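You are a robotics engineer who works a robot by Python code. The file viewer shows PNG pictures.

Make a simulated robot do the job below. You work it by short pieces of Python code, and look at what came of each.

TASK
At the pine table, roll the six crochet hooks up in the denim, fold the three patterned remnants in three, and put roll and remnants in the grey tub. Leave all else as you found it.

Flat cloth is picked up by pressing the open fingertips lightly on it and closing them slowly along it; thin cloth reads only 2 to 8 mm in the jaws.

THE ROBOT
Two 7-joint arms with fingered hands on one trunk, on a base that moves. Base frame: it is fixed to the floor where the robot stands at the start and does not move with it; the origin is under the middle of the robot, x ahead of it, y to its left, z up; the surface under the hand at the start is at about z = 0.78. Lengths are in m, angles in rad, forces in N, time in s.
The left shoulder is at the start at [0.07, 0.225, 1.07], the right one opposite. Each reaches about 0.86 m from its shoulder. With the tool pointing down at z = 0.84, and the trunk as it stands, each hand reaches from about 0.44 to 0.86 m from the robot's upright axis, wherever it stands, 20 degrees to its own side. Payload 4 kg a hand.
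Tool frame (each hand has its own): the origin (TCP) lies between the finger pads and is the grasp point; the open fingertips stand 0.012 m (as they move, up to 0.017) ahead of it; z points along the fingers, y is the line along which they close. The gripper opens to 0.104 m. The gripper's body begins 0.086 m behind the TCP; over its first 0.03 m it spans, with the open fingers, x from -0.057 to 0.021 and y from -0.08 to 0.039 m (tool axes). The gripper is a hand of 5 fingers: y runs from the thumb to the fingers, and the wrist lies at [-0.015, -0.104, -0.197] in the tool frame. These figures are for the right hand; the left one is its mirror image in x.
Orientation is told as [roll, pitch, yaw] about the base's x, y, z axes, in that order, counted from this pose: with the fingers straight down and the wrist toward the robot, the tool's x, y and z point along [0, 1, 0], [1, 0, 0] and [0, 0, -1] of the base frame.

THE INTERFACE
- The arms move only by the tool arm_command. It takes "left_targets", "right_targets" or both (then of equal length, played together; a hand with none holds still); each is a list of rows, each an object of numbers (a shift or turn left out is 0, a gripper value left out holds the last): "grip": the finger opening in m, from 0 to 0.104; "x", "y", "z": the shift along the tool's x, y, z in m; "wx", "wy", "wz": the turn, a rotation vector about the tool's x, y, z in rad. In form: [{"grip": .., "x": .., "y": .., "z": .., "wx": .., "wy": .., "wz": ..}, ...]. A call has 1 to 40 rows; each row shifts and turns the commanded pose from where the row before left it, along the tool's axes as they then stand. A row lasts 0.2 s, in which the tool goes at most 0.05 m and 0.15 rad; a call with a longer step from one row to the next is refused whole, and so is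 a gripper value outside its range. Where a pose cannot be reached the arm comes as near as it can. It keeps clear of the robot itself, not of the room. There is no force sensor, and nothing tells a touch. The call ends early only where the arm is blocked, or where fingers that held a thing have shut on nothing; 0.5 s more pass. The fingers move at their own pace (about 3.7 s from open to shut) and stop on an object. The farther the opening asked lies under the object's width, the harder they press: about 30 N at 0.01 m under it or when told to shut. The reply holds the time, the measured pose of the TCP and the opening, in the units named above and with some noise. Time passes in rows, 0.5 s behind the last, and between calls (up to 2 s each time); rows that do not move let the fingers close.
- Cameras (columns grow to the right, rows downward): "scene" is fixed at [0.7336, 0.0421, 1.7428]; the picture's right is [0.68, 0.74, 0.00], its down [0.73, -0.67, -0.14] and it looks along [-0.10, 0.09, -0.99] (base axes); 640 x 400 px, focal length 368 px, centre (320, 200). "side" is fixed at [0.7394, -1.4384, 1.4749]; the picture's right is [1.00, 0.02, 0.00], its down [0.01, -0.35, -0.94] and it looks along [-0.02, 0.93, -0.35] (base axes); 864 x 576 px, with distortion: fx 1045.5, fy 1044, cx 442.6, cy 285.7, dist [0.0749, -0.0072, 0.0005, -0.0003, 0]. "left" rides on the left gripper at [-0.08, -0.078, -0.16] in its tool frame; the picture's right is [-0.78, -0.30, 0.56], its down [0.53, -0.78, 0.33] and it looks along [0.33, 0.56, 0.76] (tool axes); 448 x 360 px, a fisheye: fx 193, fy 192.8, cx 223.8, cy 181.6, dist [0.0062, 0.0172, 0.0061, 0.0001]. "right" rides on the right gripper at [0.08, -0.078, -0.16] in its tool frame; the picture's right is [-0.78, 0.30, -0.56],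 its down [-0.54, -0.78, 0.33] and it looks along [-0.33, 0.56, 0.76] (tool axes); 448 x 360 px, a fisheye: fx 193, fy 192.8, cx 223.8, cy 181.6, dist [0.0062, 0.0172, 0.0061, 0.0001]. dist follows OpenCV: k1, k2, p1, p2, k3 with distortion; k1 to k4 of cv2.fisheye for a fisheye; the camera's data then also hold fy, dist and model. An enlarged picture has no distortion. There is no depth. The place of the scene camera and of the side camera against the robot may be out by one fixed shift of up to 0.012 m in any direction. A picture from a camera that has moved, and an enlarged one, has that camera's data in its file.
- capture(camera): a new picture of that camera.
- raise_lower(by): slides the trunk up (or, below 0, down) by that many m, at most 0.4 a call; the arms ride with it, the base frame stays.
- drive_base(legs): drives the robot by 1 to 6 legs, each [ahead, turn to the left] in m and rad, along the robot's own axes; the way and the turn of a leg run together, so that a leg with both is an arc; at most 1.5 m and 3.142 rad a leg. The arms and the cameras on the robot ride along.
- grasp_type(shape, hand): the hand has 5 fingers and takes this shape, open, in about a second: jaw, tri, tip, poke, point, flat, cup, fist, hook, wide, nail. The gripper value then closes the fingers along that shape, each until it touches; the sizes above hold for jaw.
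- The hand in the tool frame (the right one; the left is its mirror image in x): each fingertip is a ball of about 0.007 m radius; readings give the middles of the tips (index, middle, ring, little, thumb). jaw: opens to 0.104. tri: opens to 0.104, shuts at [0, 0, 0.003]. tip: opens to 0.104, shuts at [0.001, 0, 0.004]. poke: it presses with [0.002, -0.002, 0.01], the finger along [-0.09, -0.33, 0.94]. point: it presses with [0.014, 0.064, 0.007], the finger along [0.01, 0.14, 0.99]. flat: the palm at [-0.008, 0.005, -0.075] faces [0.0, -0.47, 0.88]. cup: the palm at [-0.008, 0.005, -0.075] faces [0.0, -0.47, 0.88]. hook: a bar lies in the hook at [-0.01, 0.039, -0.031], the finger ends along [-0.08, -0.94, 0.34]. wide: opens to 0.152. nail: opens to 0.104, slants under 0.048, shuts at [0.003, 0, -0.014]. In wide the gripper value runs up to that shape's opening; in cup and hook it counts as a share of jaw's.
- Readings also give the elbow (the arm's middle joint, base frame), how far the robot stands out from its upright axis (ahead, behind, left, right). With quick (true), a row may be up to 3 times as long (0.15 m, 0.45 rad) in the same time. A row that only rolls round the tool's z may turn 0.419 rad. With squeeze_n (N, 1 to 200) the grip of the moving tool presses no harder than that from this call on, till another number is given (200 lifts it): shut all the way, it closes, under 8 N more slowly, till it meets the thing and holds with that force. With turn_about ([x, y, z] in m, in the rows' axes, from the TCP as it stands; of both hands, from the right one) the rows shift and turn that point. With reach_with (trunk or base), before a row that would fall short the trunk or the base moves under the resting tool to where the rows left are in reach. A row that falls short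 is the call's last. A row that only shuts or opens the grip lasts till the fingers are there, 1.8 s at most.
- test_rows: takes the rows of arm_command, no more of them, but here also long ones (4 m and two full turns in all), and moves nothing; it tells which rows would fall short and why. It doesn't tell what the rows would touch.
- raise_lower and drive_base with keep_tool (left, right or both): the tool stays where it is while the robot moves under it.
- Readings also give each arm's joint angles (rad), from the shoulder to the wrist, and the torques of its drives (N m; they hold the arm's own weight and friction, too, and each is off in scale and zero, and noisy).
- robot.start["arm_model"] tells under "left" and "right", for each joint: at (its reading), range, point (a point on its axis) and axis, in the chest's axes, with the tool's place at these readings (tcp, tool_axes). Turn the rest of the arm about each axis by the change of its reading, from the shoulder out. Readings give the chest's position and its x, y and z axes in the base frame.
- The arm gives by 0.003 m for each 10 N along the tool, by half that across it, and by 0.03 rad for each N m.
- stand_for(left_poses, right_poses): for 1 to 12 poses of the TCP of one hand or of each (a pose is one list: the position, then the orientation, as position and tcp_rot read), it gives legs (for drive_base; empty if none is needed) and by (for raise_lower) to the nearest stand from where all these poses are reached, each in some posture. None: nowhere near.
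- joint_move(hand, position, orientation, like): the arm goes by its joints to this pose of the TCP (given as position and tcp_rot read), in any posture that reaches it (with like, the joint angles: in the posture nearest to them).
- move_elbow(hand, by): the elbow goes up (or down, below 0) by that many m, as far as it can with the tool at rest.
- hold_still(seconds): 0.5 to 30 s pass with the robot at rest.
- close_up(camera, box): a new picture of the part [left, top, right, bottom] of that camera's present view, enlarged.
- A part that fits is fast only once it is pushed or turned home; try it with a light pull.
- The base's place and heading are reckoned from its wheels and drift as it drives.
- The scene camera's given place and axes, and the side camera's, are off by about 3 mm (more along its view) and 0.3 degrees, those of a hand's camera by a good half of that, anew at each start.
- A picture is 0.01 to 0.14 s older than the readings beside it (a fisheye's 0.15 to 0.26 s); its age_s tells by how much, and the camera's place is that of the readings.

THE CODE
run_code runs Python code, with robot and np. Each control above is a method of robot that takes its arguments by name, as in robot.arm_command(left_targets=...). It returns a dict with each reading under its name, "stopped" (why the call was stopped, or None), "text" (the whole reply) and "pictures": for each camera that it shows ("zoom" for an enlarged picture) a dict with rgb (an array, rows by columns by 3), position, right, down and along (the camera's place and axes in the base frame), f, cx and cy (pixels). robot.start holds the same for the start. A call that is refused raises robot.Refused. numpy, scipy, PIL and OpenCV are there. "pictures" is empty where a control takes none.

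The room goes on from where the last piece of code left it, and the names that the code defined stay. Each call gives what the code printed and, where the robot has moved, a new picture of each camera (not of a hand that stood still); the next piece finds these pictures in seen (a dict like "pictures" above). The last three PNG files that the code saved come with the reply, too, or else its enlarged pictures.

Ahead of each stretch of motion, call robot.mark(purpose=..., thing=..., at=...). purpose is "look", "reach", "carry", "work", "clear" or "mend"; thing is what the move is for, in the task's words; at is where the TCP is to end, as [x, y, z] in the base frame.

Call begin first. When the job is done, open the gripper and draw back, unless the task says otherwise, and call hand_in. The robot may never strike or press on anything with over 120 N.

Request:
begin()

```text
The code runs in /workdir/runs/start0.
clock: 0.0
left_position: [0.444, 0.2055, 0.9223]
left_tcp_rot: [-0.002, 0.0, 0.0]
left_width: 0.1038
left_shape: jaw
left_fingertips: [[-0.0058, 0.0582, 0.0033], [0.011, 0.0595, 0.0038], [0.0266, 0.0601, 0.0005], [0.0433, 0.0565, -0.0186], [0.0005, -0.0582, 0.0023]]
left_joint angles: [1.061, 0.955, -0.784, 2.386, 0.986, -1.791, 1.11]
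left_joint torques: [11.74, 3.63, 4.34, -0.38, -0.76, 0.39, 0.03]
left_elbow: [0.253, 0.486, 0.983]
right_position: [0.4886, -0.1413, 0.9519]
right_tcp_rot: [0.0, 0.0, 0.0]
right_width: 0.1038
right_shape: jaw
right_fingertips: [[0.0058, 0.0581, 0.0026], [-0.0114, 0.058, 0.0045], [-0.0272, 0.0587, -0.0012], [-0.0434, 0.057, -0.019], [-0.0003, -0.0588, 0.0018]]
right_joint angles: [1.515, 0.792, -1.225, 2.183, 1.079, -1.689, 1.274]
right_joint torques: [13.59, 1.28, 5.61, 0.69, -0.87, -0.04, 0.04]
right_elbow: [0.315, -0.447, 1.063]
trunk travel left (down, up): [-0.565, 0.375]
robot x, y, heading: [-0.0006, 0.0009, 0.003]
stands out: [0.56, 0.27, 0.56, 0.52]
chest position: [0.0002, -0.0, 1.0698]
chest axes: [[1.0, 0.0, -0.0002], [0.0, 1.0, 0.0], [0.0002, 0.0, 1.0]]
at 0 s; pictures: scene, right, left, side
```

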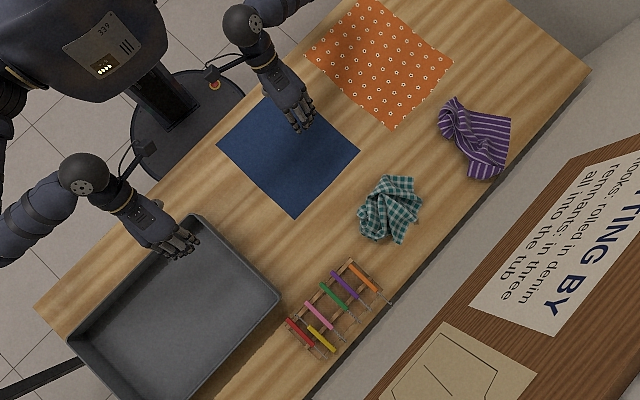

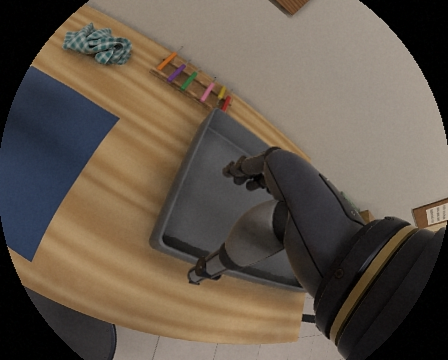

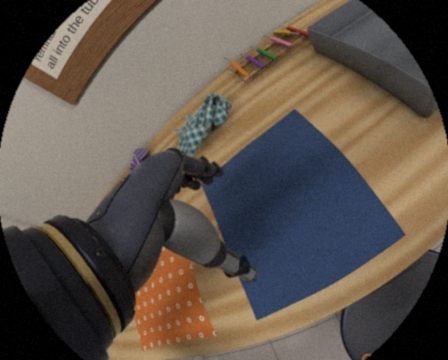

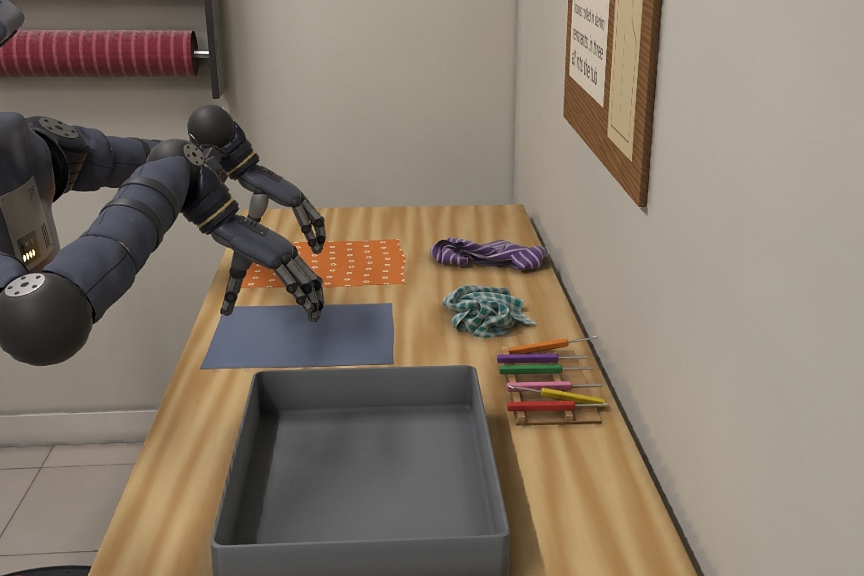

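```python
import os
from PIL import Image
print(robot.start.keys())
print(robot.start['arm_model'])
P=robot.start['pictures']
for k,v in P.items(): print(k,{a:b for a,b in v.items() if a!='rgb'})
a=robot.close_up(camera='scene',box=[270,240,410,380])
b=robot.close_up(camera='side',box=[480,320,630,440])
c=robot.close_up(camera='scene',box=[400,130,640,400])
print({a_:b_ for a_,b_ in a['pictures']['zoom'].items() if a_!='rgb'}, a['pictures']['zoom']['rgb'].shape)
```

```text
dict_keys(['stopped', 'text', 'clock', 'left_position', 'left_tcp_rot', 'left_width', 'left_shape', 'left_fingertips', 'left_joint angles', 'left_joint torques', 'left_elbow', 'right_position', 'right_tcp_rot', 'right_width', 'right_shape', 'right_fingertips', 'right_joint angles', 'right_joint torques', 'right_elbow', 'trunk travel left (down, up)', 'robot x, y, heading', 'stands out', 'chest position', 'chest axes', 'pictures', 'arm_model'])
{'left': {'at': [1.06046, 0.95487, -0.78418, 2.38569, 0.98594, -1.79053, 1.11038], 'range': [[-1.15192, 2.96706], [-0.40143, 2.56563], [-2.56563, 2.56563], [0.03491, 2.51327], [-2.86234, 2.86234], [-2.00713, 2.00713], [-3.00197, 3.00197]], 'point': [[0.0698, 0.155, 0.0001], [0.0698, 0.225, 0.0001], [0.1197, 0.3058, -0.0278], [0.2532, 0.4862, -0.0863], [0.2938, 0.4048, -0.042], [0.3392, 0.2206, 0.0499], [0.3723, 0.2205, 0.006]], 'axis': [[0.0, -1.0, 0.0], [0.4883, 0.0, 0.8727], [-0.5041, -0.8163, 0.282], [0.1595, -0.4089, -0.8985], [-0.2154, 0.8738, -0.4359], [-0.7152, -0.4451, -0.5388], [-0.6019, 0.0006, 0.7985]], 'slides': [False, False, False, False, False, False, False], 'tcp': [0.4437, 0.2054, -0.1473], 'tool_axes': [[-0.0003, 1.0, -0.0009], [1.0, 0.0003, 0.0002], [0.0002, -0.0009, -1.0]]}, 'right': {'at': [1.51529, 0.79273, -1.2247, 2.18323, 1.07774, -1.68896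, 1.27426], 'range': [[-1.15192, 2.96706], [-0.40143, 2.56563], [-2.56563, 2.56563], [0.03491, 2.51327], [-2.86234, 2.86234], [-2.00713, 2.00713], [-3.00197, 3.00197]], 'point': [[0.0698, -0.155, 0.0001], [0.0698, -0.225, 0.0001], [0.1392, -0.2956, -0.0038], [0.3148, -0.4469, -0.0067], [0.3501, -0.3568, 0.0228], [0.3838, -0.1565, 0.0795], [0.4169, -0.1565, 0.0356]], 'axis': [[0.0, -1.0, 0.0], [-0.0554, 0.0, -0.9985], [0.7008, -0.7123, -0.0389], [-0.1891, -0.2381, 0.9527], [0.16, 0.9497, 0.2691], [0.7639, -0.2918, 0.5755], [0.6019, 0.0008, -0.7986]], 'slides': [False, False, False, False, False, False, False], 'tcp': [0.4883, -0.1414, -0.1177], 'tool_axes': [[-0.0008, 1.0, 0.0004], [1.0, 0.0008, 0.0001], [0.0001, 0.0004, -1.0]]}}
scene {'position': array([0.7336, 0.0421, 1.7428]), 'right': array([0.6758, 0.7371, 0.    ]), 'down': array([ 0.7303, -0.6696, -0.135 ]), 'along': array([-0.0995,  0.0912, -0.9908]), 'f': 367.7, 'cx': 320.0, 'cy': 200.0, 'age_s': 0.123}
right {'position': array([ 0.4112, -0.062 ,  1.1114]), 'right': array([ 0.2967, -0.7764,  0.5561]), 'down': array([-0.7768, -0.5349, -0.3324]), 'along': array([ 0.5555, -0.3333, -0.7618]), 'f': 193.0, 'cx': 223.8, 'cy': 181.6, 'fy': 192.8, 'dist': array([0.0062, 0.0172, 0.0061, 0.0001]), 'model': 'fisheye', 'age_s': 0.208}
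left {'position': array([0.3658, 0.1256, 1.0825]), 'right': array([-0.2964, -0.7765, -0.556 ]), 'down': array([-0.7769,  0.5346, -0.3325]), 'along': array([ 0.5554,  0.3335, -0.7618]), 'f': 193.0, 'cx': 223.8, 'cy': 181.6, 'fy': 192.8, 'dist': array([0.0062, 0.0172, 0.0061, 0.0001]), 'model': 'fisheye', 'age_s': 0.246}
side {'position': array([ 0.7394, -1.4384,  1.4749]), 'right': array([0.9998, 0.0198, 0.    ]), 'down': array([ 0.007 , -0.3543, -0.9351]), 'along': array([-0.0185,  0.9349, -0.3544]), 'f': 1045.5, 'cx': 442.6, 'cy': 285.7, 'fy': 1044.0, 'dist': array([ 0.0749, -0.0072,  0.0005, -0.0003,  0.    ]), 'model': 'radial', 'age_s': 0.114}
{'position': array([0.7336, 0.0421, 1.7428]), 'right': array([0.6758, 0.7371, 0.    ]), 'down': array([ 0.7303, -0.6696, -0.135 ]), 'along': array([-0.0995,  0.0912, -0.9908]), 'f': 1050.6, 'cx': 262.9, 'cy': -114.3, 'age_s': 0.123} (400, 640, 3)
at 0 s; pictures: 002_zoom.png, 003_zoom.png, 004_zoom.png
```

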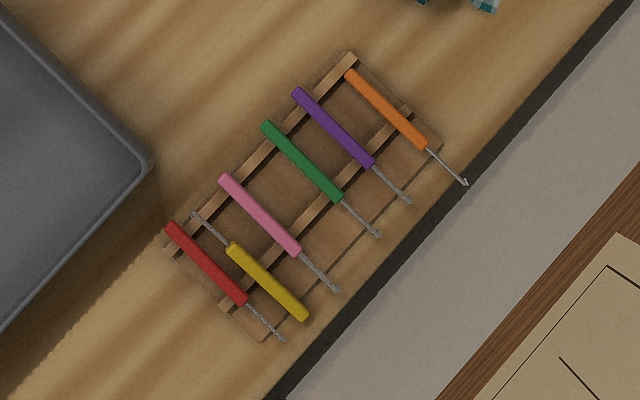

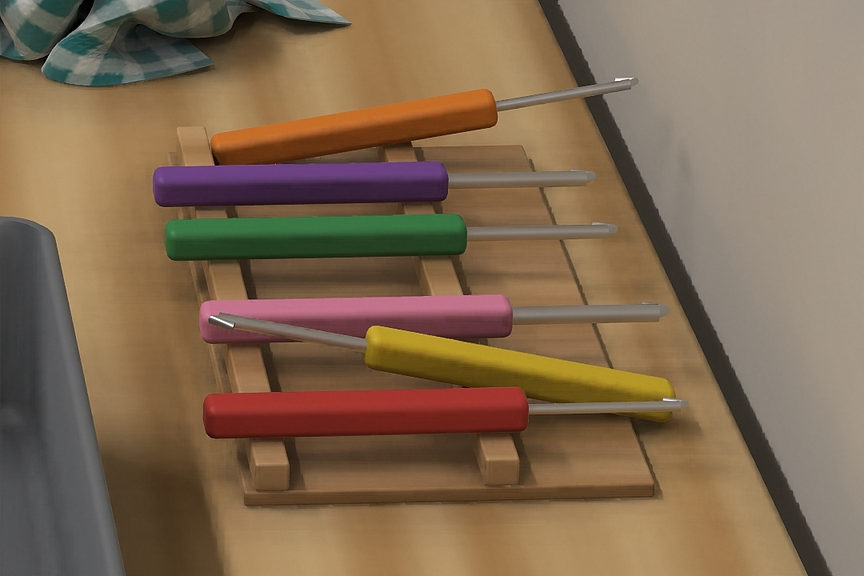

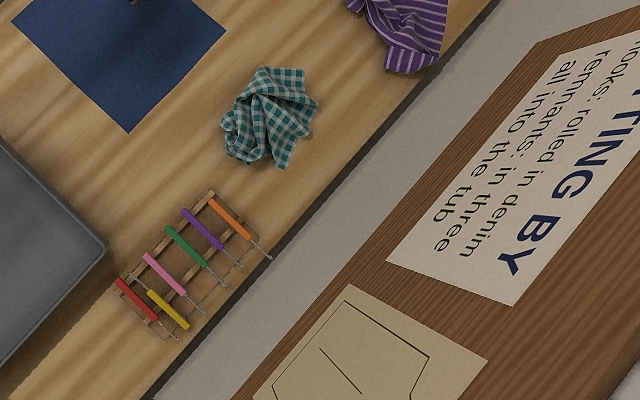

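```python
Z={}
Z['hooks_scene']=a['pictures']['zoom'];Z['hooks_side']=b['pictures']['zoom']
Z['note']=robot.close_up(camera='side',box=[520,0,700,220])['pictures']['zoom']
Z['cr_side']=robot.close_up(camera='side',box=[410,220,580,350])['pictures']['zoom']
Z['cr_scene']=robot.close_up(camera='scene',box=[330,85,530,255])['pictures']['zoom']
```

```text
at 0 s; pictures: 005_zoom.png, 006_zoom.png, 007_zoom.png
```

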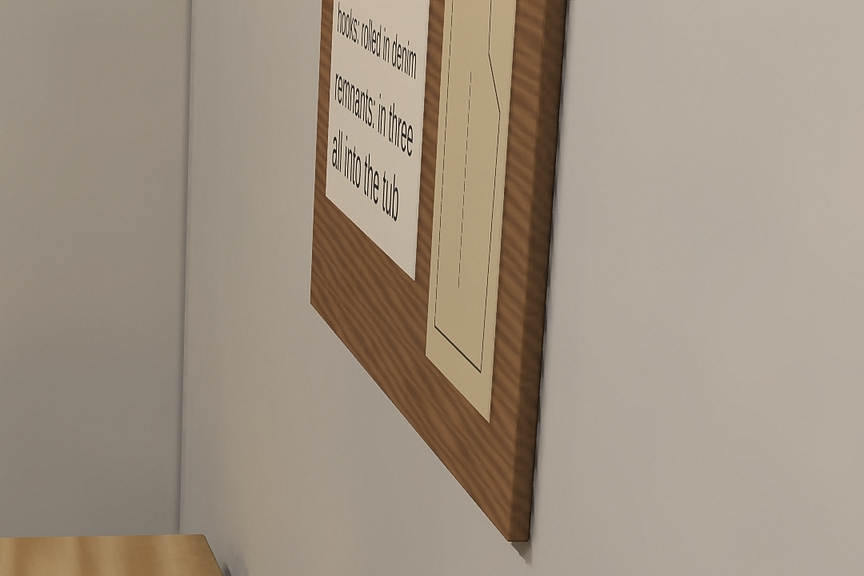

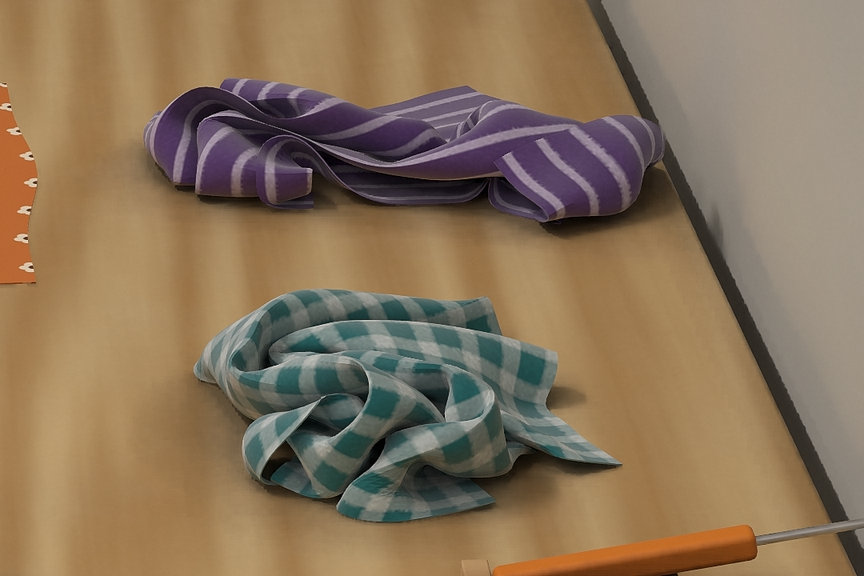

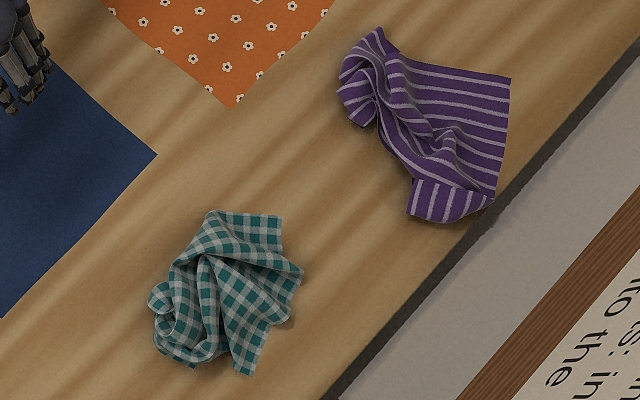

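```python
import cv2
from scipy.spatial.transform import Rotation as Rot
from PIL import ImageDraw
np.set_printoptions(precision=4,suppress=True,linewidth=150)
def camR(p): return np.array([p['right'],p['down'],p['along']],float)
def proj(p,X):
    X=np.atleast_2d(np.array(X,float))
    c=(X-np.array(p['position']))@camR(p).T
    f=p['f'];fy=p.get('fy',f);m=p.get('model')
    if m=='fisheye':
        r=np.hypot(c[:,0],c[:,1]);th=np.arctan2(r,c[:,2]);k=p['dist']
        td=th*(1+k[0]*th**2+k[1]*th**4+k[2]*th**6+k[3]*th**8)
        x=c[:,0]/np.maximum(r,1e-9)*td;y=c[:,1]/np.maximum(r,1e-9)*td
    else:
        x=c[:,0]/c[:,2];y=c[:,1]/c[:,2]
        if m=='radial':
            k1,k2,p1,p2,k3=p['dist'];r2=x*x+y*y;g=1+k1*r2+k2*r2*r2+k3*r2**3
            x,y=x*g+2*p1*x*y+p2*(r2+2*x*x),y*g+p1*(r2+2*y*y)+2*p2*x*y
    return np.stack([f*x+p['cx'],fy*y+p['cy']],1)
def ray(p,uv):
    f=p['f'];fy=p.get('fy',f);m=p.get('model')
    K=np.array([[f,0,p['cx']],[0,fy,p['cy']],[0,0,1.]])
    if m=='fisheye':
        x=(uv[0]-p['cx'])/f;y=(uv[1]-p['cy'])/fy;td=np.hypot(x,y);k=p['dist'];th=td
        for _ in range(30): th=td/(1+k[0]*th**2+k[1]*th**4+k[2]*th**6+k[3]*th**8)
        d=np.array([x/td*np.sin(th),y/td*np.sin(th),np.cos(th)])
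    elif m=='radial':
        q=cv2.undistortPoints(np.array([[uv]],float),K,np.array(p['dist']))[0,0];d=np.array([q[0],q[1],1])
    else: d=np.array([(uv[0]-p['cx'])/f,(uv[1]-p['cy'])/fy,1])
    d=camR(p).T@d
    return np.array(p['position'],float),d/np.linalg.norm(d)
def onz(p,uv,z=0.78):
    o,d=ray(p,uv);return o+d*(z-o[2])/d[2]
def tri(*obs):
    A=np.zeros((3,3));b=np.zeros(3);R=[]
    for p,uv in obs:
        o,d=ray(p,uv);M=np.eye(3)-np.outer(d,d);A+=M;b+=M@o;R.append((o,M))
    X=np.linalg.solve(A,b)
    return X,[round(float(np.linalg.norm(M@(X-o))),4) for o,M in R]
def ortho(p,x0,x1,y0,y1,z=0.78,res=0.001,grid=0.05,name=None,pts=None):
    # picture: up = +x, left = +y
    xs=np.arange(x1,x0,-res);ys=np.arange(y1,y0,-res)
    Y,X=np.meshgrid(ys,xs)
    uv=proj(p,np.stack([X.ravel(),Y.ravel(),np.full(X.size,z)],1)).astype(np.float32)
    im=cv2.remap(np.ascontiguousarray(p['rgb']),uv[:,0].reshape(X.shape),uv[:,1].reshape(X.shape),cv2.INTER_CUBIC)
    I=Image.fromarray(im)
    if grid:
        D=ImageDraw.Draw(I,'RGBA')
        for x in np.arange(np.ceil(x0/grid)*grid,x1,grid):
            r=(x1-x)/res;D.line([(0,r),(I.width,r)],fill=(255,255,255,60));D.text((2,r-11),'%.2f'%x,fill=(255,255,0,255))
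        for y in np.arange(np.ceil(y0/grid)*grid,y1,grid):
            c=(y1-y)/res;D.line([(c,0),(c,I.height)],fill=(255,255,255,60));D.text((c+2,2),'%.2f'%y,fill=(255,255,0,255))
        if pts is not None:
            for q in pts:
                c=(y1-q[1])/res;r=(x1-q[0])/res;D.ellipse([c-3,r-3,c+3,r+3],outline=(255,0,0,255))
    if name: I.save(name)
    return I
S=P['scene'];SD=P['side']
ortho(S,0.25,1.05,-0.65,0.95,res=0.001,name='o1.png')
for nm,u,v in [('denim near right',(216,144),(201,369)),('denim far right',(294,219),(394,364)),('denim far left',(360,151),(393,303)),('orange far right',(394,129),(406,283)),('table far left',(592,69),(524,205))]:
    print(nm,tri((S,u),(SD,v)),onz(S,u),onz(SD,v))
```

```text
denim near right (array([0.3357, 0.027 , 0.7791]), [0.0011, 0.0011]) [0.3348 0.0269 0.78  ] [0.3375 0.0243 0.78  ]
denim far right (array([0.631 , 0.0465, 0.7806]), [0.003, 0.003]) [0.6279 0.0464 0.78  ] [0.6339 0.0471 0.78  ]
denim far left (array([0.6141, 0.2993, 0.7826]), [0.0021, 0.0021]) [0.6116 0.3    0.78  ] [0.6158 0.3052 0.78  ]
orange far right (array([0.6314, 0.4105, 0.7792]), [0.0022, 0.0022]) [0.6293 0.4102 0.78  ] [0.6337 0.4078 0.78  ]
table far left (array([0.8806, 0.937 , 0.779 ]), [0.0036, 0.0036]) [0.8768 0.9358 0.78  ] [0.8841 0.9352 0.78  ]
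at 0 s; pictures: o1.png
```

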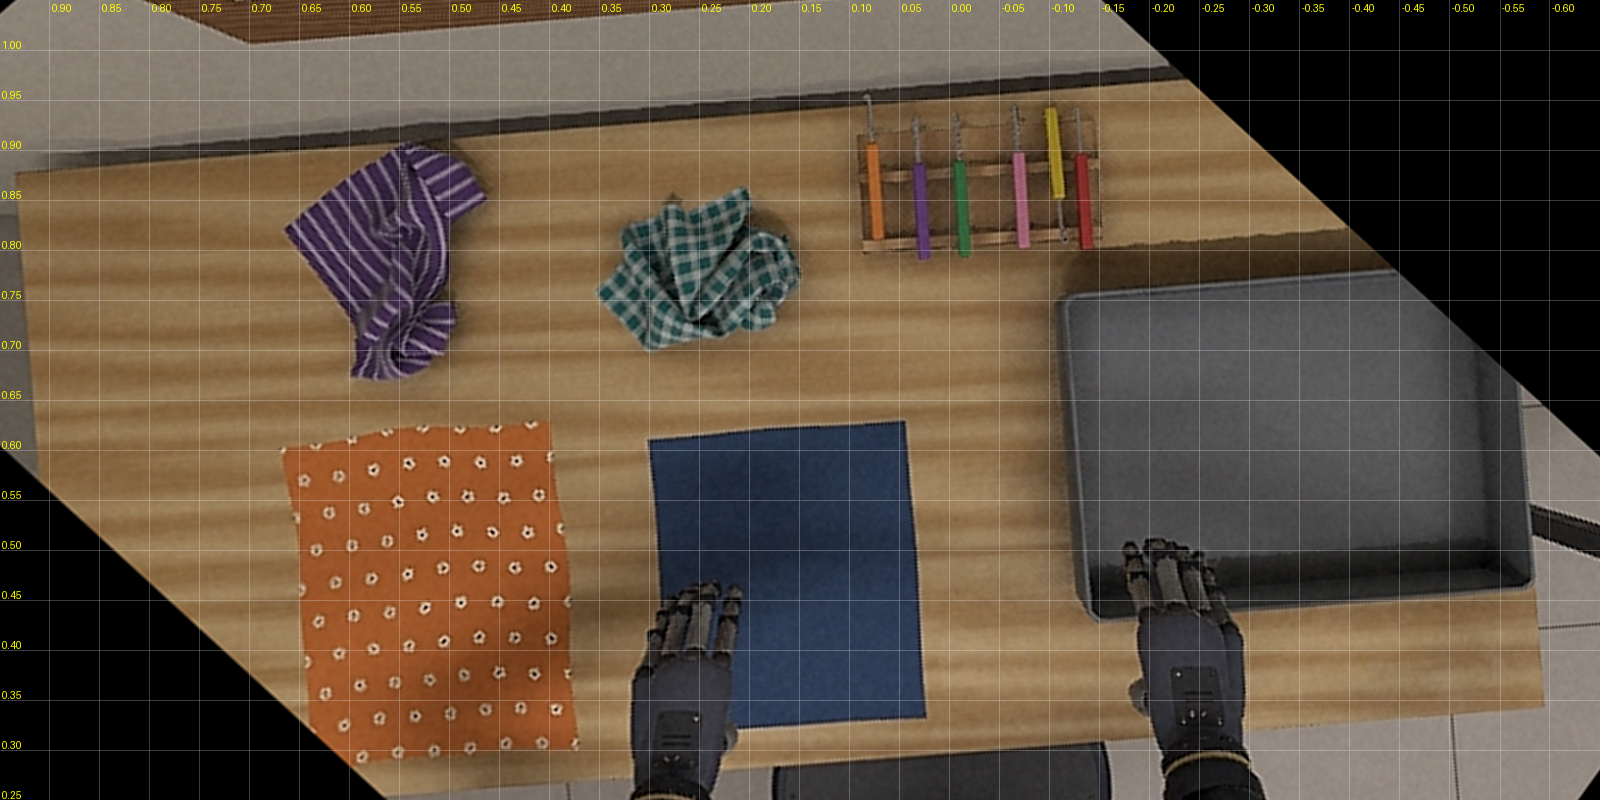

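```python
import datetime
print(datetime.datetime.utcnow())
def avgcap(cam,n=4):
    ps=[robot.capture(camera=cam)['pictures'][cam] for _ in range(n)]
    p=dict(ps[-1]);p['rgb']=np.mean([q['rgb'] for q in ps],0).astype(np.uint8);return p
L0=avgcap('left');R0=avgcap('right');S0=avgcap('scene');D0=avgcap('side')
ims=[ortho(p,0.25,1.0,-0.3,0.7,res=0.00125) for p in (L0,R0,S0,D0)]
W,H=ims[0].size
I=Image.new('RGB',(2*W,2*H))
for i,m in enumerate(ims): I.paste(m,((i%2)*W,(i//2)*H))
I.save('o2.png')
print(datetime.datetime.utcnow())
```

```text
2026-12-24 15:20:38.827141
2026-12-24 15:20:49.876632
at 0 s; pictures: o2.png
```

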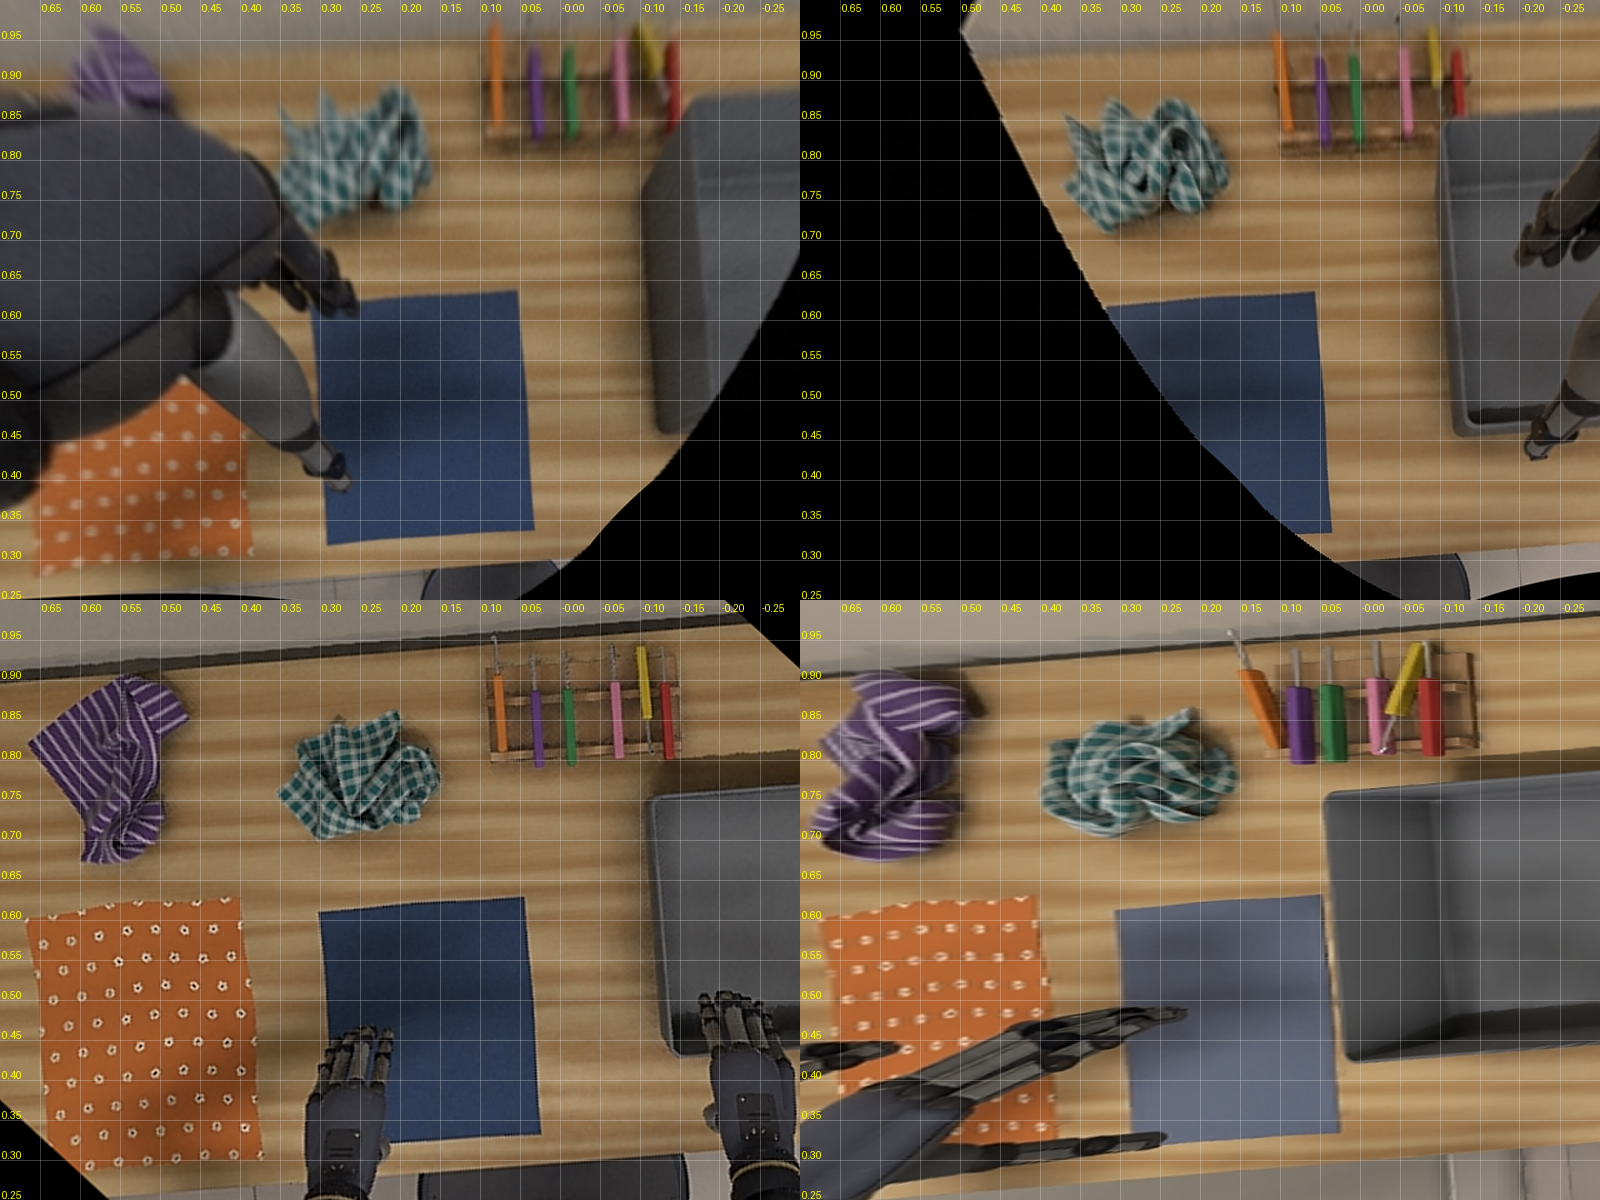

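```python
def crops(p,pts,half=0.02,res=0.0002,z=0.78):
    return [ortho(p,q[0]-half,q[0]+half,q[1]-half,q[1]+half,z=z,res=res,grid=0.01) for q in pts]
def sheet(rows,name):
    W=max(m.width for r in rows for m in r);H=max(m.height for r in rows for m in r)
    I=Image.new('RGB',(W*max(len(r) for r in rows),H*len(rows)))
    for j,r in enumerate(rows):
        for i,m in enumerate(r): I.paste(m,(i*W,j*H))
    I.save(name)
def corner(p,q,d1,d2,z=0.78):
    # fit two edges leaving corner q along d1,d2 (blue minus red contrast)
    res=0.0004;h=0.06
    im=np.array(ortho(p,q[0]-h,q[0]+h,q[1]-h,q[1]+h,z=z,res=res,grid=0)).astype(float)
    g=cv2.GaussianBlur(im[...,2]-im[...,0],(0,0),1.0)
    from scipy.ndimage import map_coordinates as mc
    Ls=[]
    for d,n in ((d1,d2),(d2,d1)):
        pts=[]
        for s in np.linspace(0.014,0.04,14):
            t=np.linspace(-0.014,0.014,141);X=np.array(q)[None]+s*d+t[:,None]*n
            v=mc(g,[(q[0]+h-X[:,0])/res,(q[1]+h-X[:,1])/res],order=1)
            m=(v[:15].mean()+v[-15:].mean())/2;i=np.argmax(v>m);pts.append(X[i])
        pts=np.array(pts);c=pts.mean(0);u=np.linalg.svd(pts-c)[2][0];Ls.append((c,u))
    t=np.linalg.solve(np.array([Ls[0][1],-Ls[1][1]]).T,Ls[1][0]-Ls[0][0])
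    return np.r_[Ls[0][0]+t[0]*Ls[0][1],z]
TH=0.07
ex=np.array([np.cos(TH),np.sin(TH)]);ey=np.array([-np.sin(TH),np.cos(TH)])
cs={'fr':((0.633,0.05),-ex,ey),'nr':((0.335,0.03),ex,ey),'fl':((0.614,0.305),-ex,-ey),'nl':((0.319,0.287),ex,-ey)}
obs={}
for cn,p,ks in (('L',L0,['fr','nr','nl']),('R',R0,['fr','nr']),('S',S0,['fr','nr','fl']),('D',D0,['fr','nr','fl','nl'])):
    for k in ks:
        X=corner(p,*cs[k]);obs[cn,k]=proj(p,X)[0];print(cn,k,X)
for k in ('fr','nr'):
    print(k,tri((L0,obs['L',k]),(R0,obs['R',k])),tri((S0,obs['S',k]),(D0,obs['D',k])))
print(tri((S0,obs['S','fl']),(D0,obs['D','fl'])))
```

```text
L fr [0.6383 0.0536 0.78  ]
L nr [0.3376 0.0321 0.78  ]
L nl [0.3187 0.2915 0.78  ]
R fr [0.6364 0.0567 0.78  ]
R nr [0.3338 0.0354 0.78  ]
S fr [0.6302 0.0454 0.78  ]
S nr [0.3327 0.0239 0.78  ]
S fl [0.6106 0.3026 0.78  ]
D fr [0.6324 0.051  0.78  ]
D nr [0.3342 0.0259 0.78  ]
D fl [0.6133 0.3066 0.78  ]
D nl [0.309  0.2869 0.78  ]
fr (array([0.633 , 0.0549, 0.7854]), [0.0003, 0.0003]) (array([0.6316, 0.0453, 0.7827]), [0.0012, 0.0012])
nr (array([0.3368, 0.0338, 0.7865]), [0.0014, 0.0014]) (array([0.3341, 0.0239, 0.7812]), [0.0008, 0.0008])
(array([0.6123, 0.3021, 0.7819]), [0.0014, 0.0014])
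at 0 s; pictures: none, as the robot has not moved
```

```python
SH=np.array([0.002,0.0097,0.003])
def fix(p):
    q=dict(p);q['position']=np.array(p['position'])+SH;return q
def zoom(cam,box,n=1):
    p=robot.close_up(camera=cam,box=[int(b) for b in box])['pictures']['zoom']
    return fix(p) if cam in('scene','side') else p
HS=fix(Z['hooks_scene']);HD=fix(Z['hooks_side'])
hk={'orange':[((348,73),(213,150)),((424,146),(496,106)),((467,185),(637,81))],
'purple':[((296,91),(155,186)),((371,165),(447,180)),((412,203),(595,177))],
'green':[((265,124),(166,239)),((340,199),(465,234)),((380,237),(616,229))],
'pink':[((223,178),(201,321)),((298,253),(511,316)),((338,292),(667,311))],
'yellow':[((305,319),(673,401)),((230,246),(367,346)),((191,212),(210,319))],
'red':[((169,226),(205,415)),((244,302),(528,409)),((285,341),(685,404))]}
HK={}
for k,v in hk.items():
    r=[tri((HS,a),(HD,b)) for a,b in v];HK[k]=np.array([x[0] for x in r])
    d=HK[k][2]-HK[k][0]
    print(k,HK[k].round(4).tolist(),[x[1][0] for x in r],'len',np.linalg.norm(d).round(3),np.linalg.norm(HK[k][1]-HK[k][0]).round(3),'yaw',np.arctan2(d[1],d[0]).round(3),'tilt',np.arcsin(d[2]/np.linalg.norm(d)).round(3))
Sf=fix(S0);Df=fix(D0)
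print('tub rim far left',tri((Sf,(279,295)),(Df,(473,367))))
print('tub rim near left',tri((Sf,(193,213)),(Df,(256,373))))
print('tub rim near right',tri((Sf,(67,340)),(Df,(213,545))))
print('rack corner',tri((HS,(261,344)),(HD,(654,485))))
AM=robot.start['arm_model']
R0m=np.array([[0,1,0],[1,0,0],[0,0,-1.]]).T
def rpy(r,p,y): return Rot.from_euler('xyz',[r,p,y]).as_matrix()@R0m
def torpy(R): return Rot.from_matrix(R@R0m.T).as_euler('xyz')
def fk(h,q):
    m=AM[h];R=np.eye(3);t=np.zeros(3);pts=[];ax=[]
    for i in range(7):
        a=np.array(m['axis'][i]);a=a/np.linalg.norm(a);p=np.array(m['point'][i])
        pts.append(R@p+t);ax.append(R@a)
        Q=Rot.from_rotvec(a*(q[i]-m['at'][i])).as_matrix()
        t=R@(p-Q@p)+t;R=R@Q
    return R@np.array(m['tcp'])+t,R@np.array(m['tool_axes']).T,np.array(pts),np.array(ax)
print(fk('right',AM['right']['at'])[:2])
for yaw in (1.64,):
  for k in HK:
    c=(HK[k][0]+HK[k][1])/2
    print(k,robot.stand_for(right_poses=[list(map(float,c))+[0,0,yaw]])['text'])
```

```text
orange [[0.8161, 0.0813, 0.7955], [0.9072, 0.0868, 0.8094], [0.9541, 0.0911, 0.8168]] [0.0005, 0.0024, 0.0019] len 0.14 0.092 yaw 0.071 tilt 0.153
purple [[0.7958, 0.0366, 0.803], [0.8882, 0.0417, 0.8033], [0.9359, 0.0459, 0.8028]] [0.0004, 0.0018, 0.002] len 0.14 0.093 yaw 0.066 tilt -0.001
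green [[0.7982, -0.0029, 0.8029], [0.8907, 0.002, 0.803], [0.9379, 0.0057, 0.8033]] [0.0003, 0.0016, 0.0021] len 0.14 0.093 yaw 0.061 tilt 0.002
pink [[0.8072, -0.061, 0.8032], [0.8995, -0.0557, 0.8029], [0.9467, -0.0523, 0.8033]] [0.0001, 0.0018, 0.0021] len 0.14 0.092 yaw 0.062 tilt 0.0
yellow [[0.9453, -0.0899, 0.7922], [0.8537, -0.0937, 0.8115], [0.8081, -0.0978, 0.8221]] [0.0012, 0.0011, 0.0] len 0.141 0.094 yaw -3.084 tilt 0.214
red [[0.8058, -0.1227, 0.8033], [0.8982, -0.1175, 0.8032], [0.9449, -0.1132, 0.8031]] [0.0003, 0.0021, 0.0016] len 0.139 0.093 yaw 0.069 tilt -0.002
tub rim far left (array([ 0.7527, -0.0917,  0.8488]), [0.005, 0.005])
tub rim near left (array([ 0.4577, -0.1169,  0.8487]), [0.0011, 0.0011])
tub rim near right (array([ 0.4898, -0.5243,  0.8509]), [0.0001, 0.0001])
rack corner (array([ 0.9352, -0.1329,  0.7872]), [0.0007, 0.0007])
(array([ 0.4883, -0.1414, -0.1177]), array([[-0.0008,  1.    ,  0.0001],
       [ 1.    ,  0.0008,  0.0004],
       [ 0.0004,  0.0001, -1.    ]]))
orange legs: [[0.3, 0.0], [0.0, 0.262]]
by: 0.0
purple legs: [[0.0, 0.244], [0.3092, 0.0], [0.0, -0.244]]
by: 0.0
green legs: [[0.0, 0.244], [0.3092, 0.0], [0.0, -0.244]]
by: 0.0
pink legs: [[0.0, 0.244], [0.3092, 0.0], [0.0, -0.244]]
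by: 0.0
yellow legs: [[0.3, 0.0], [0.0, 0.262]]
by: 0.0
red legs: [[0.3, 0.0]]
by: 0.0
at 0 s; pictures: scene, side
```

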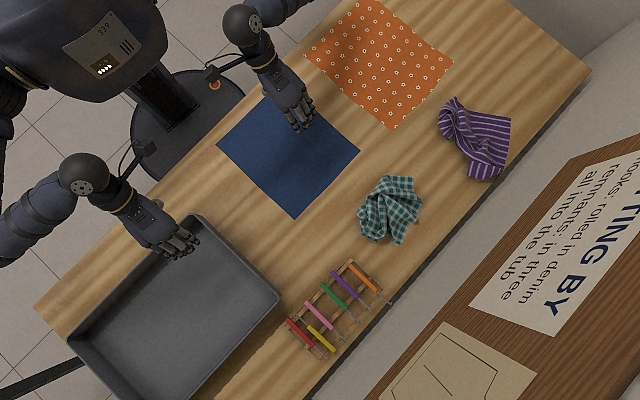

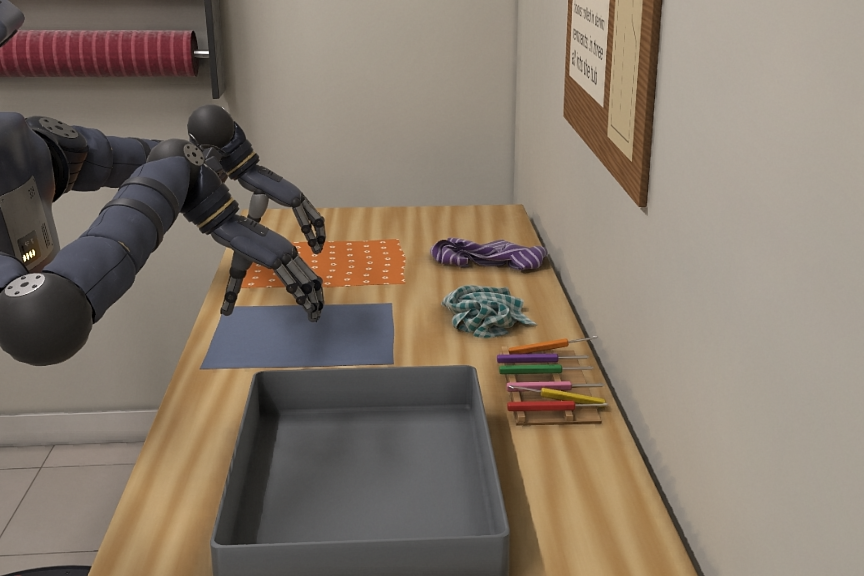

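```python
from scipy.optimize import least_squares
def ik(h,p,R,chest=(0,0,1.07),head=0.0,q0=None,w=0.002):
    m=AM[h];rg=np.array(m['range']);C=Rot.from_euler('z',head).as_matrix()
    pc=C.T@(np.array(p)-np.array(chest));Rc=C.T@R
    q0=np.array(m['at'] if q0 is None else q0)
    def f(q):
        a,B,_,_=fk(h,q)
        return np.r_[(a-pc)*5,Rot.from_matrix(B@Rc.T).as_rotvec(),w*(q-q0)]
    r=least_squares(f,np.clip(q0,rg[:,0]+.051,rg[:,1]-.051),bounds=(rg[:,0]+.05,rg[:,1]-.05))
    e=f(r.x)
    return r.x,np.linalg.norm(e[:3])/5,np.linalg.norm(e[3:6])
for h in('right','left'):
    pts=np.array(AM[h]['point']);print(h,np.linalg.norm(pts[3]-pts[1]),np.linalg.norm(pts[5]-pts[3]))
def ony(p,uv,y):
    o,d=ray(p,uv);return o+d*(y-o[1])/d[1]
print('chest front',ony(Df,(58,250),0),ony(Df,(50,268),0))
print('chest lights',tri((Sf,(104,68)),(Df,(29,256))))
robot.close_up(camera='scene',box=[0,0,280,190])
robot.close_up(camera='side',box=[0,80,330,420])
def Rl(yaw,lean,pitch=0):
    # lean: about the tool's y (pinch axis); pitch: about the tool's x
    return rpy(0,0,yaw)@Rot.from_rotvec([0,lean,0]).as_matrix()@Rot.from_rotvec([pitch,0,0]).as_matrix()
print(Rl(1.64,0.3)[:,2])
for bx in (0.1,0.15,0.2):
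  for lean in (0,-0.2,-0.35,-0.5):
    out=[]
    for k in ('orange','red'):
        c=HK[k][0]*0.4+0.6*HK[k][1]
        q,e,er=ik('right',c,Rl(1.64,lean),chest=(bx,0,1.07));out.append((q.round(2).tolist(),round(e,3),round(er,2)))
    print(bx,lean,out)
```

```text
right 0.3306219139742555 0.31068247456205184
left 0.33064476405955684 0.3106280734254392
chest front [0.1594 0.     0.9873] [0.1443 0.     0.9596]
chest lights (array([ 0.1284, -0.0294,  0.989 ]), [0.0016, 0.0016])
[-0.2948 -0.0204 -0.9553]
0.1 0 [([1.43, -0.23, -1.21, 0.13, 1.8, -1.06, -1.44], np.float64(0.054), np.float64(0.28)), ([1.46, 0.05, -1.43, 0.13, 2.06, -1.31, -1.66], np.float64(0.034), np.float64(0.19))]
0.1 -0.2 [([1.42, -0.25, -1.05, 0.13, 1.61, -0.99, -1.53], np.float64(0.038), np.float64(0.18)), ([1.43, 0.05, -1.09, 0.13, 1.75, -1.26, -1.76], np.float64(0.017), np.float64(0.09))]
0.1 -0.35 [([1.4, -0.25, -1.03, 0.13, 1.59, -0.93, -1.61], np.float64(0.025), np.float64(0.12)), ([1.41, 0.05, -0.83, 0.13, 1.52, -1.23, -1.86], np.float64(0.004), np.float64(0.02))]
0.1 -0.5 [([1.38, -0.26, -0.91, 0.13, 1.47, -0.87, -1.7], np.float64(0.012), np.float64(0.05)), ([1.25, 0.23, -0.87, 0.6, 1.51, -1.12, -1.71], np.float64(0.0), np.float64(0.0))]
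0.15 0 [([1.43, -0.25, -1.17, 0.13, 1.75, -1.17, -1.41], np.float64(0.031), np.float64(0.16)), ([1.43, 0.05, -0.93, 0.13, 1.57, -1.46, -1.63], np.float64(0.012), np.float64(0.06))]
0.15 -0.2 [([1.42, -0.26, -0.93, 0.13, 1.49, -1.11, -1.5], np.float64(0.013), np.float64(0.07)), ([1.3, 0.2, -0.89, 0.53, 1.52, -1.37, -1.54], np.float64(0.0), np.float64(0.0))]
0.15 -0.35 [([1.4, -0.27, -0.9, 0.14, 1.44, -1.05, -1.57], np.float64(0.0), np.float64(0.0)), ([1.2, 0.34, -0.92, 0.85, 1.52, -1.23, -1.47], np.float64(0.0), np.float64(0.0))]
0.15 -0.5 [([1.26, -0.04, -1.08, 0.68, 1.39, -0.92, -1.31], np.float64(0.0), np.float64(0.0)), ([1.13, 0.43, -0.95, 1.05, 1.5, -1.08, -1.45], np.float64(0.0), np.float64(0.0))]
0.2 0 [([1.42, -0.27, -0.9, 0.13, 1.48, -1.29, -1.37], np.float64(0.009), np.float64(0.05)), ([1.26, 0.26, -0.91, 0.67, 1.56, -1.52, -1.34], np.float64(0.0), np.float64(0.0))]
0.2 -0.2 [([1.29, -0.08, -1.02, 0.61, 1.44, -1.18, -1.2], np.float64(0.0), np.float64(0.0)), ([1.16, 0.41, -0.94, 1.02, 1.55, -1.34, -1.29], np.float64(0.0), np.float64(0.0))]
0.2 -0.35 [([1.24, 0.04, -1.12, 0.89, 1.39, -1.04, -1.09], np.float64(0.0), np.float64(0.0)), ([1.11, 0.5, -0.97, 1.2, 1.52, -1.19, -1.28], np.float64(0.0), np.float64(0.0))]
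0.2 -0.5 [([1.23, 0.13, -1.24, 1.08, 1.33, -0.88, -1.0], np.float64(0.0), np.float64(0.0)), ([1.08, 0.58, -1.01, 1.35, 1.49, -1.02, -1.28], np.float64(0.0), np.float64(0.0))]
at 0 s; pictures: 031_zoom.png, 032_zoom.png
```

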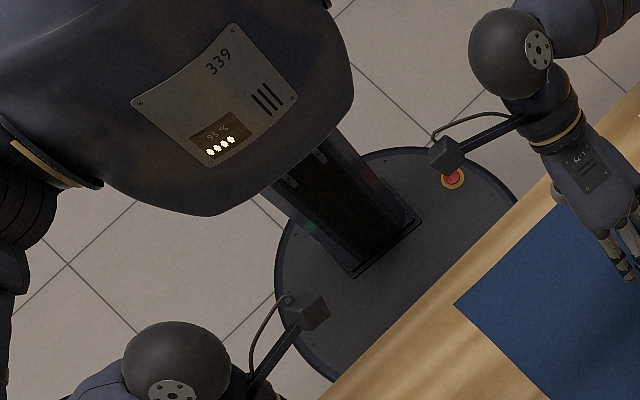

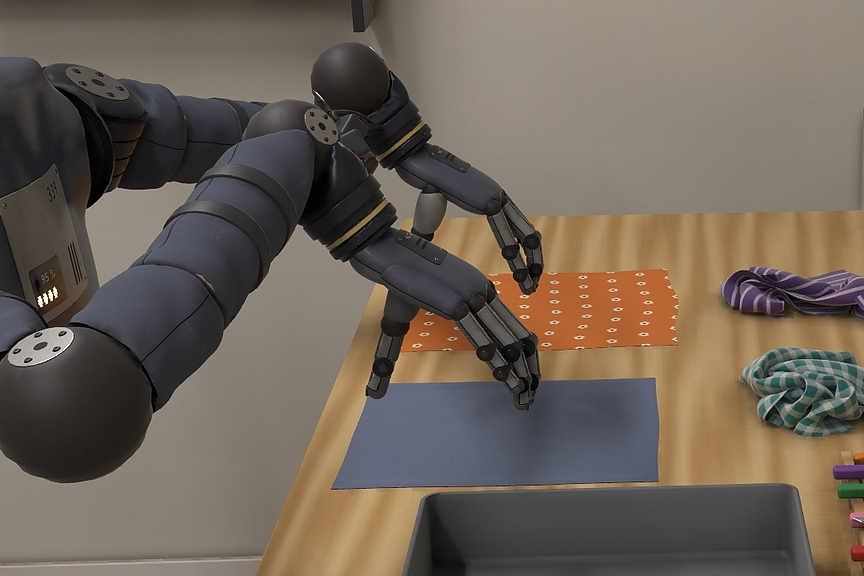

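```python
def chestclear(h,q):
    _,_,pts,_=fk(h,q);e=pts[3];w=pts[5]
    P_=e+np.linspace(0,1,8)[:,None]*(w-e)
    d=np.maximum(np.abs(P_-np.array([0,0,0.03]))-np.array([0.14,0.16,0.18]),0)
    return np.linalg.norm(d,axis=1).min()
for h,sg in(('right',1),('left',-1)):
 for (bx,by,hd,dz) in [(0.12,0,0.45*sg,0),(0.14,0,0.45*sg,0.05),(0.1,0,0.7*sg,0.03),(0.18,0,0.07,0.0)]:
  for lean in (-0.15,):
    print(h,bx,hd,dz,lean)
    ch=(bx,by,1.07+dz);q=None
    for nm,c,yaw in (('orange',HK['orange'][0]*.45+.55*HK['orange'][1],0.07+sg*1.571),('red',HK['red'][0]*.45+.55*HK['red'][1],0.07+sg*1.571),('put0',[0.43,0.17,0.8],0.07),('put180',[0.43,0.17,0.8],0.07+np.pi*sg),('far0',[0.52,0.18,0.8],0.07)):
        q_,e,er=ik(h,c,Rl(yaw,lean*sg),chest=ch,head=hd,q0=q)
        if nm in('orange',):q=q_
        print('   ',nm,q_.round(2),round(e,3),round(er,2),'clear',round(chestclear(h,q_),3),'elbow z',round(fk(h,q_)[2][3][2]+ch[2],2))
```

```text
right 0.12 0.45 0 -0.15
    orange [ 1.2   0.52 -0.91  0.83  1.52 -1.24 -1.13] 0.0 0.0 clear 0.3 elbow z 0.98
    red [ 1.02  0.95 -0.78  1.04  1.71 -1.35 -1.33] 0.0 0.0 clear 0.343 elbow z 0.98
    put0 [ 1.56 -0.02 -1.81  2.08  1.15 -1.96  2.41] 0.0 0.0 clear 0.121 elbow z 1.06
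    put180 [ 1.06  0.35 -1.2   1.81  1.76 -1.6  -1.4 ] 0.0 0.0 clear 0.249 elbow z 0.92
    far0 [ 1.44  0.18 -1.68  1.96  0.91 -1.96  2.04] 0.0 0.0 clear 0.207 elbow z 1.02
right 0.14 0.45 0.05 -0.15
    orange [ 1.1   0.55 -0.93  0.93  1.51 -1.15 -1.11] 0.0 0.0 clear 0.296 elbow z 1.0
    red [ 0.89  0.98 -0.79  1.12  1.75 -1.24 -1.35] 0.0 0.0 clear 0.343 elbow z 1.01
    put0 [ 1.44 -0.07 -1.9   2.03  1.04 -1.96  2.46] 0.0 0.0 clear 0.103 elbow z 1.07
    put180 [ 0.98  0.35 -1.27  1.81  1.67 -1.52 -1.44] 0.0 0.0 clear 0.235 elbow z 0.95
    far0 [ 1.31  0.15 -1.74  1.93  0.79 -1.96  2.08] 0.0 0.0 clear 0.189 elbow z 1.03
right 0.1 0.7 0.03 -0.15
    orange [ 0.99  0.9  -0.81  1.01  1.62 -1.16 -1.12] 0.0 0.0 clear 0.337 elbow z 0.99
    red [ 0.68  1.32 -0.71  1.09  2.02 -1.18 -1.46] 0.0 0.0 clear 0.381 elbow z 1.04
    put0 [ 1.52  0.25 -1.9   2.21  1.11 -1.96  2.56] 0.0 0.0 clear 0.146 elbow z 1.08
    put180 [ 0.92  0.69 -1.1   1.97  1.73 -1.51 -1.41] 0.0 0.0 clear 0.257 elbow z 0.95
    far0 [ 1.38  0.5  -1.73  2.11  0.87 -1.96  2.16] 0.0 0.0 clear 0.221 elbow z 1.04
right 0.18 0.07 0.0 -0.15
    orange [ 1.31 -0.05 -0.97  0.5   1.46 -1.23 -1.25] 0.0 0.0 clear 0.253 elbow z 1.0
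    red [ 1.17  0.45 -0.89  0.95  1.55 -1.39 -1.3 ] 0.0 0.0 clear 0.289 elbow z 0.96
    put0 [ 1.44 -0.35 -1.74  1.95  0.99 -1.96  2.19] 0.011 0.07 clear 0.033 elbow z 1.03
    put180 [ 1.1  -0.12 -1.36  1.61  1.73 -1.64 -1.47] 0.0 0.0 clear 0.221 elbow z 0.93
    far0 [ 1.37 -0.29 -1.68  1.76  0.83 -1.96  1.9 ] 0.0 0.0 clear 0.108 elbow z 1.0
left 0.12 -0.45 0 -0.15
    orange [ 0.92  0.81 -0.52  1.09  1.43 -1.37 -1.13] 0.0 0.0 clear 0.323 elbow z 0.94
    red [ 1.1   0.43 -0.68  0.94  1.2  -1.25 -0.9 ] 0.0 0.0 clear 0.283 elbow z 0.95
    put0 [ 1.89  0.25 -2.52  2.46  1.38 -1.54  2.68] 0.083 0.45 clear 0.113 elbow z 1.16
    put180 [ 0.62  1.66 -0.97  2.42  2.03 -1.37 -2.02] 0.0 0.0 clear 0.243 elbow z 1.09
    far0 [ 2.16  1.35 -2.52  2.46  0.97 -1.5   1.65] 0.052 0.26 clear 0.21 elbow z 1.1
left 0.14 -0.45 0.05 -0.15
    orange [ 0.78  0.83 -0.51  1.16  1.44 -1.28 -1.13] 0.0 0.0 clear 0.319 elbow z 0.97
    red [ 0.99  0.44 -0.68  1.02  1.18 -1.18 -0.88] 0.0 0.0 clear 0.273 elbow z 0.97
    put0 [ 1.38  0.29 -2.49  2.46  0.99 -1.96  2.95] 0.075 0.35 clear 0.063 elbow z 1.05
    put180 [ 0.39  1.62 -0.96  2.42  1.86 -1.23 -2.03] 0.0 0.0 clear 0.225 elbow z 1.12
    far0 [ 1.81  1.17 -2.52  2.46  0.68 -1.49  1.99] 0.056 0.22 clear 0.17 elbow z 1.14
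left 0.1 -0.7 0.03 -0.15
    orange [ 0.47  1.07 -0.13  1.15  1.53 -1.31 -1.19] 0.0 0.0 clear 0.354 elbow z 0.97
    red [ 0.82  0.72 -0.39  1.12  1.18 -1.27 -0.9 ] 0.0 0.0 clear 0.305 elbow z 0.94
    put0 [-0.54  1.29 -1.43  2.46 -1.13 -1.96  2.38] 0.081 0.42 clear 0.126 elbow z 1.0
    put180 [ 0.49  2.03 -1.26  2.42  2.11 -1.   -2.37] 0.0 0.0 clear 0.274 elbow z 1.22
    far0 [-0.11  2.18 -0.92  2.46  0.46 -0.69  2.16] 0.058 0.25 clear 0.259 elbow z 1.27
left 0.18 0.07 0.0 -0.15
    orange [ 1.21  0.09 -0.76  0.69  1.3  -1.36 -1.26] 0.0 0.0 clear 0.257 elbow z 0.97
    red [ 1.45 -0.35 -1.56  0.22  2.03 -1.01 -1.23] 0.006 0.03 clear 0.23 elbow z 1.03
    put0 [ 2.35 -0.35 -2.39  2.46  1.38 -0.98  2.57] 0.053 0.28 clear 0.077 elbow z 1.27
    put180 [ 0.81  0.77 -0.98  2.26  1.86 -1.89 -1.71] 0.0 0.0 clear 0.213 elbow z 0.91
    far0 [ 2.21  0.23 -2.52  2.46  0.96 -1.11  2.27] 0.023 0.11 clear 0.145 elbow z 1.25
at 0 s; pictures: none, as the robot has not moved
```

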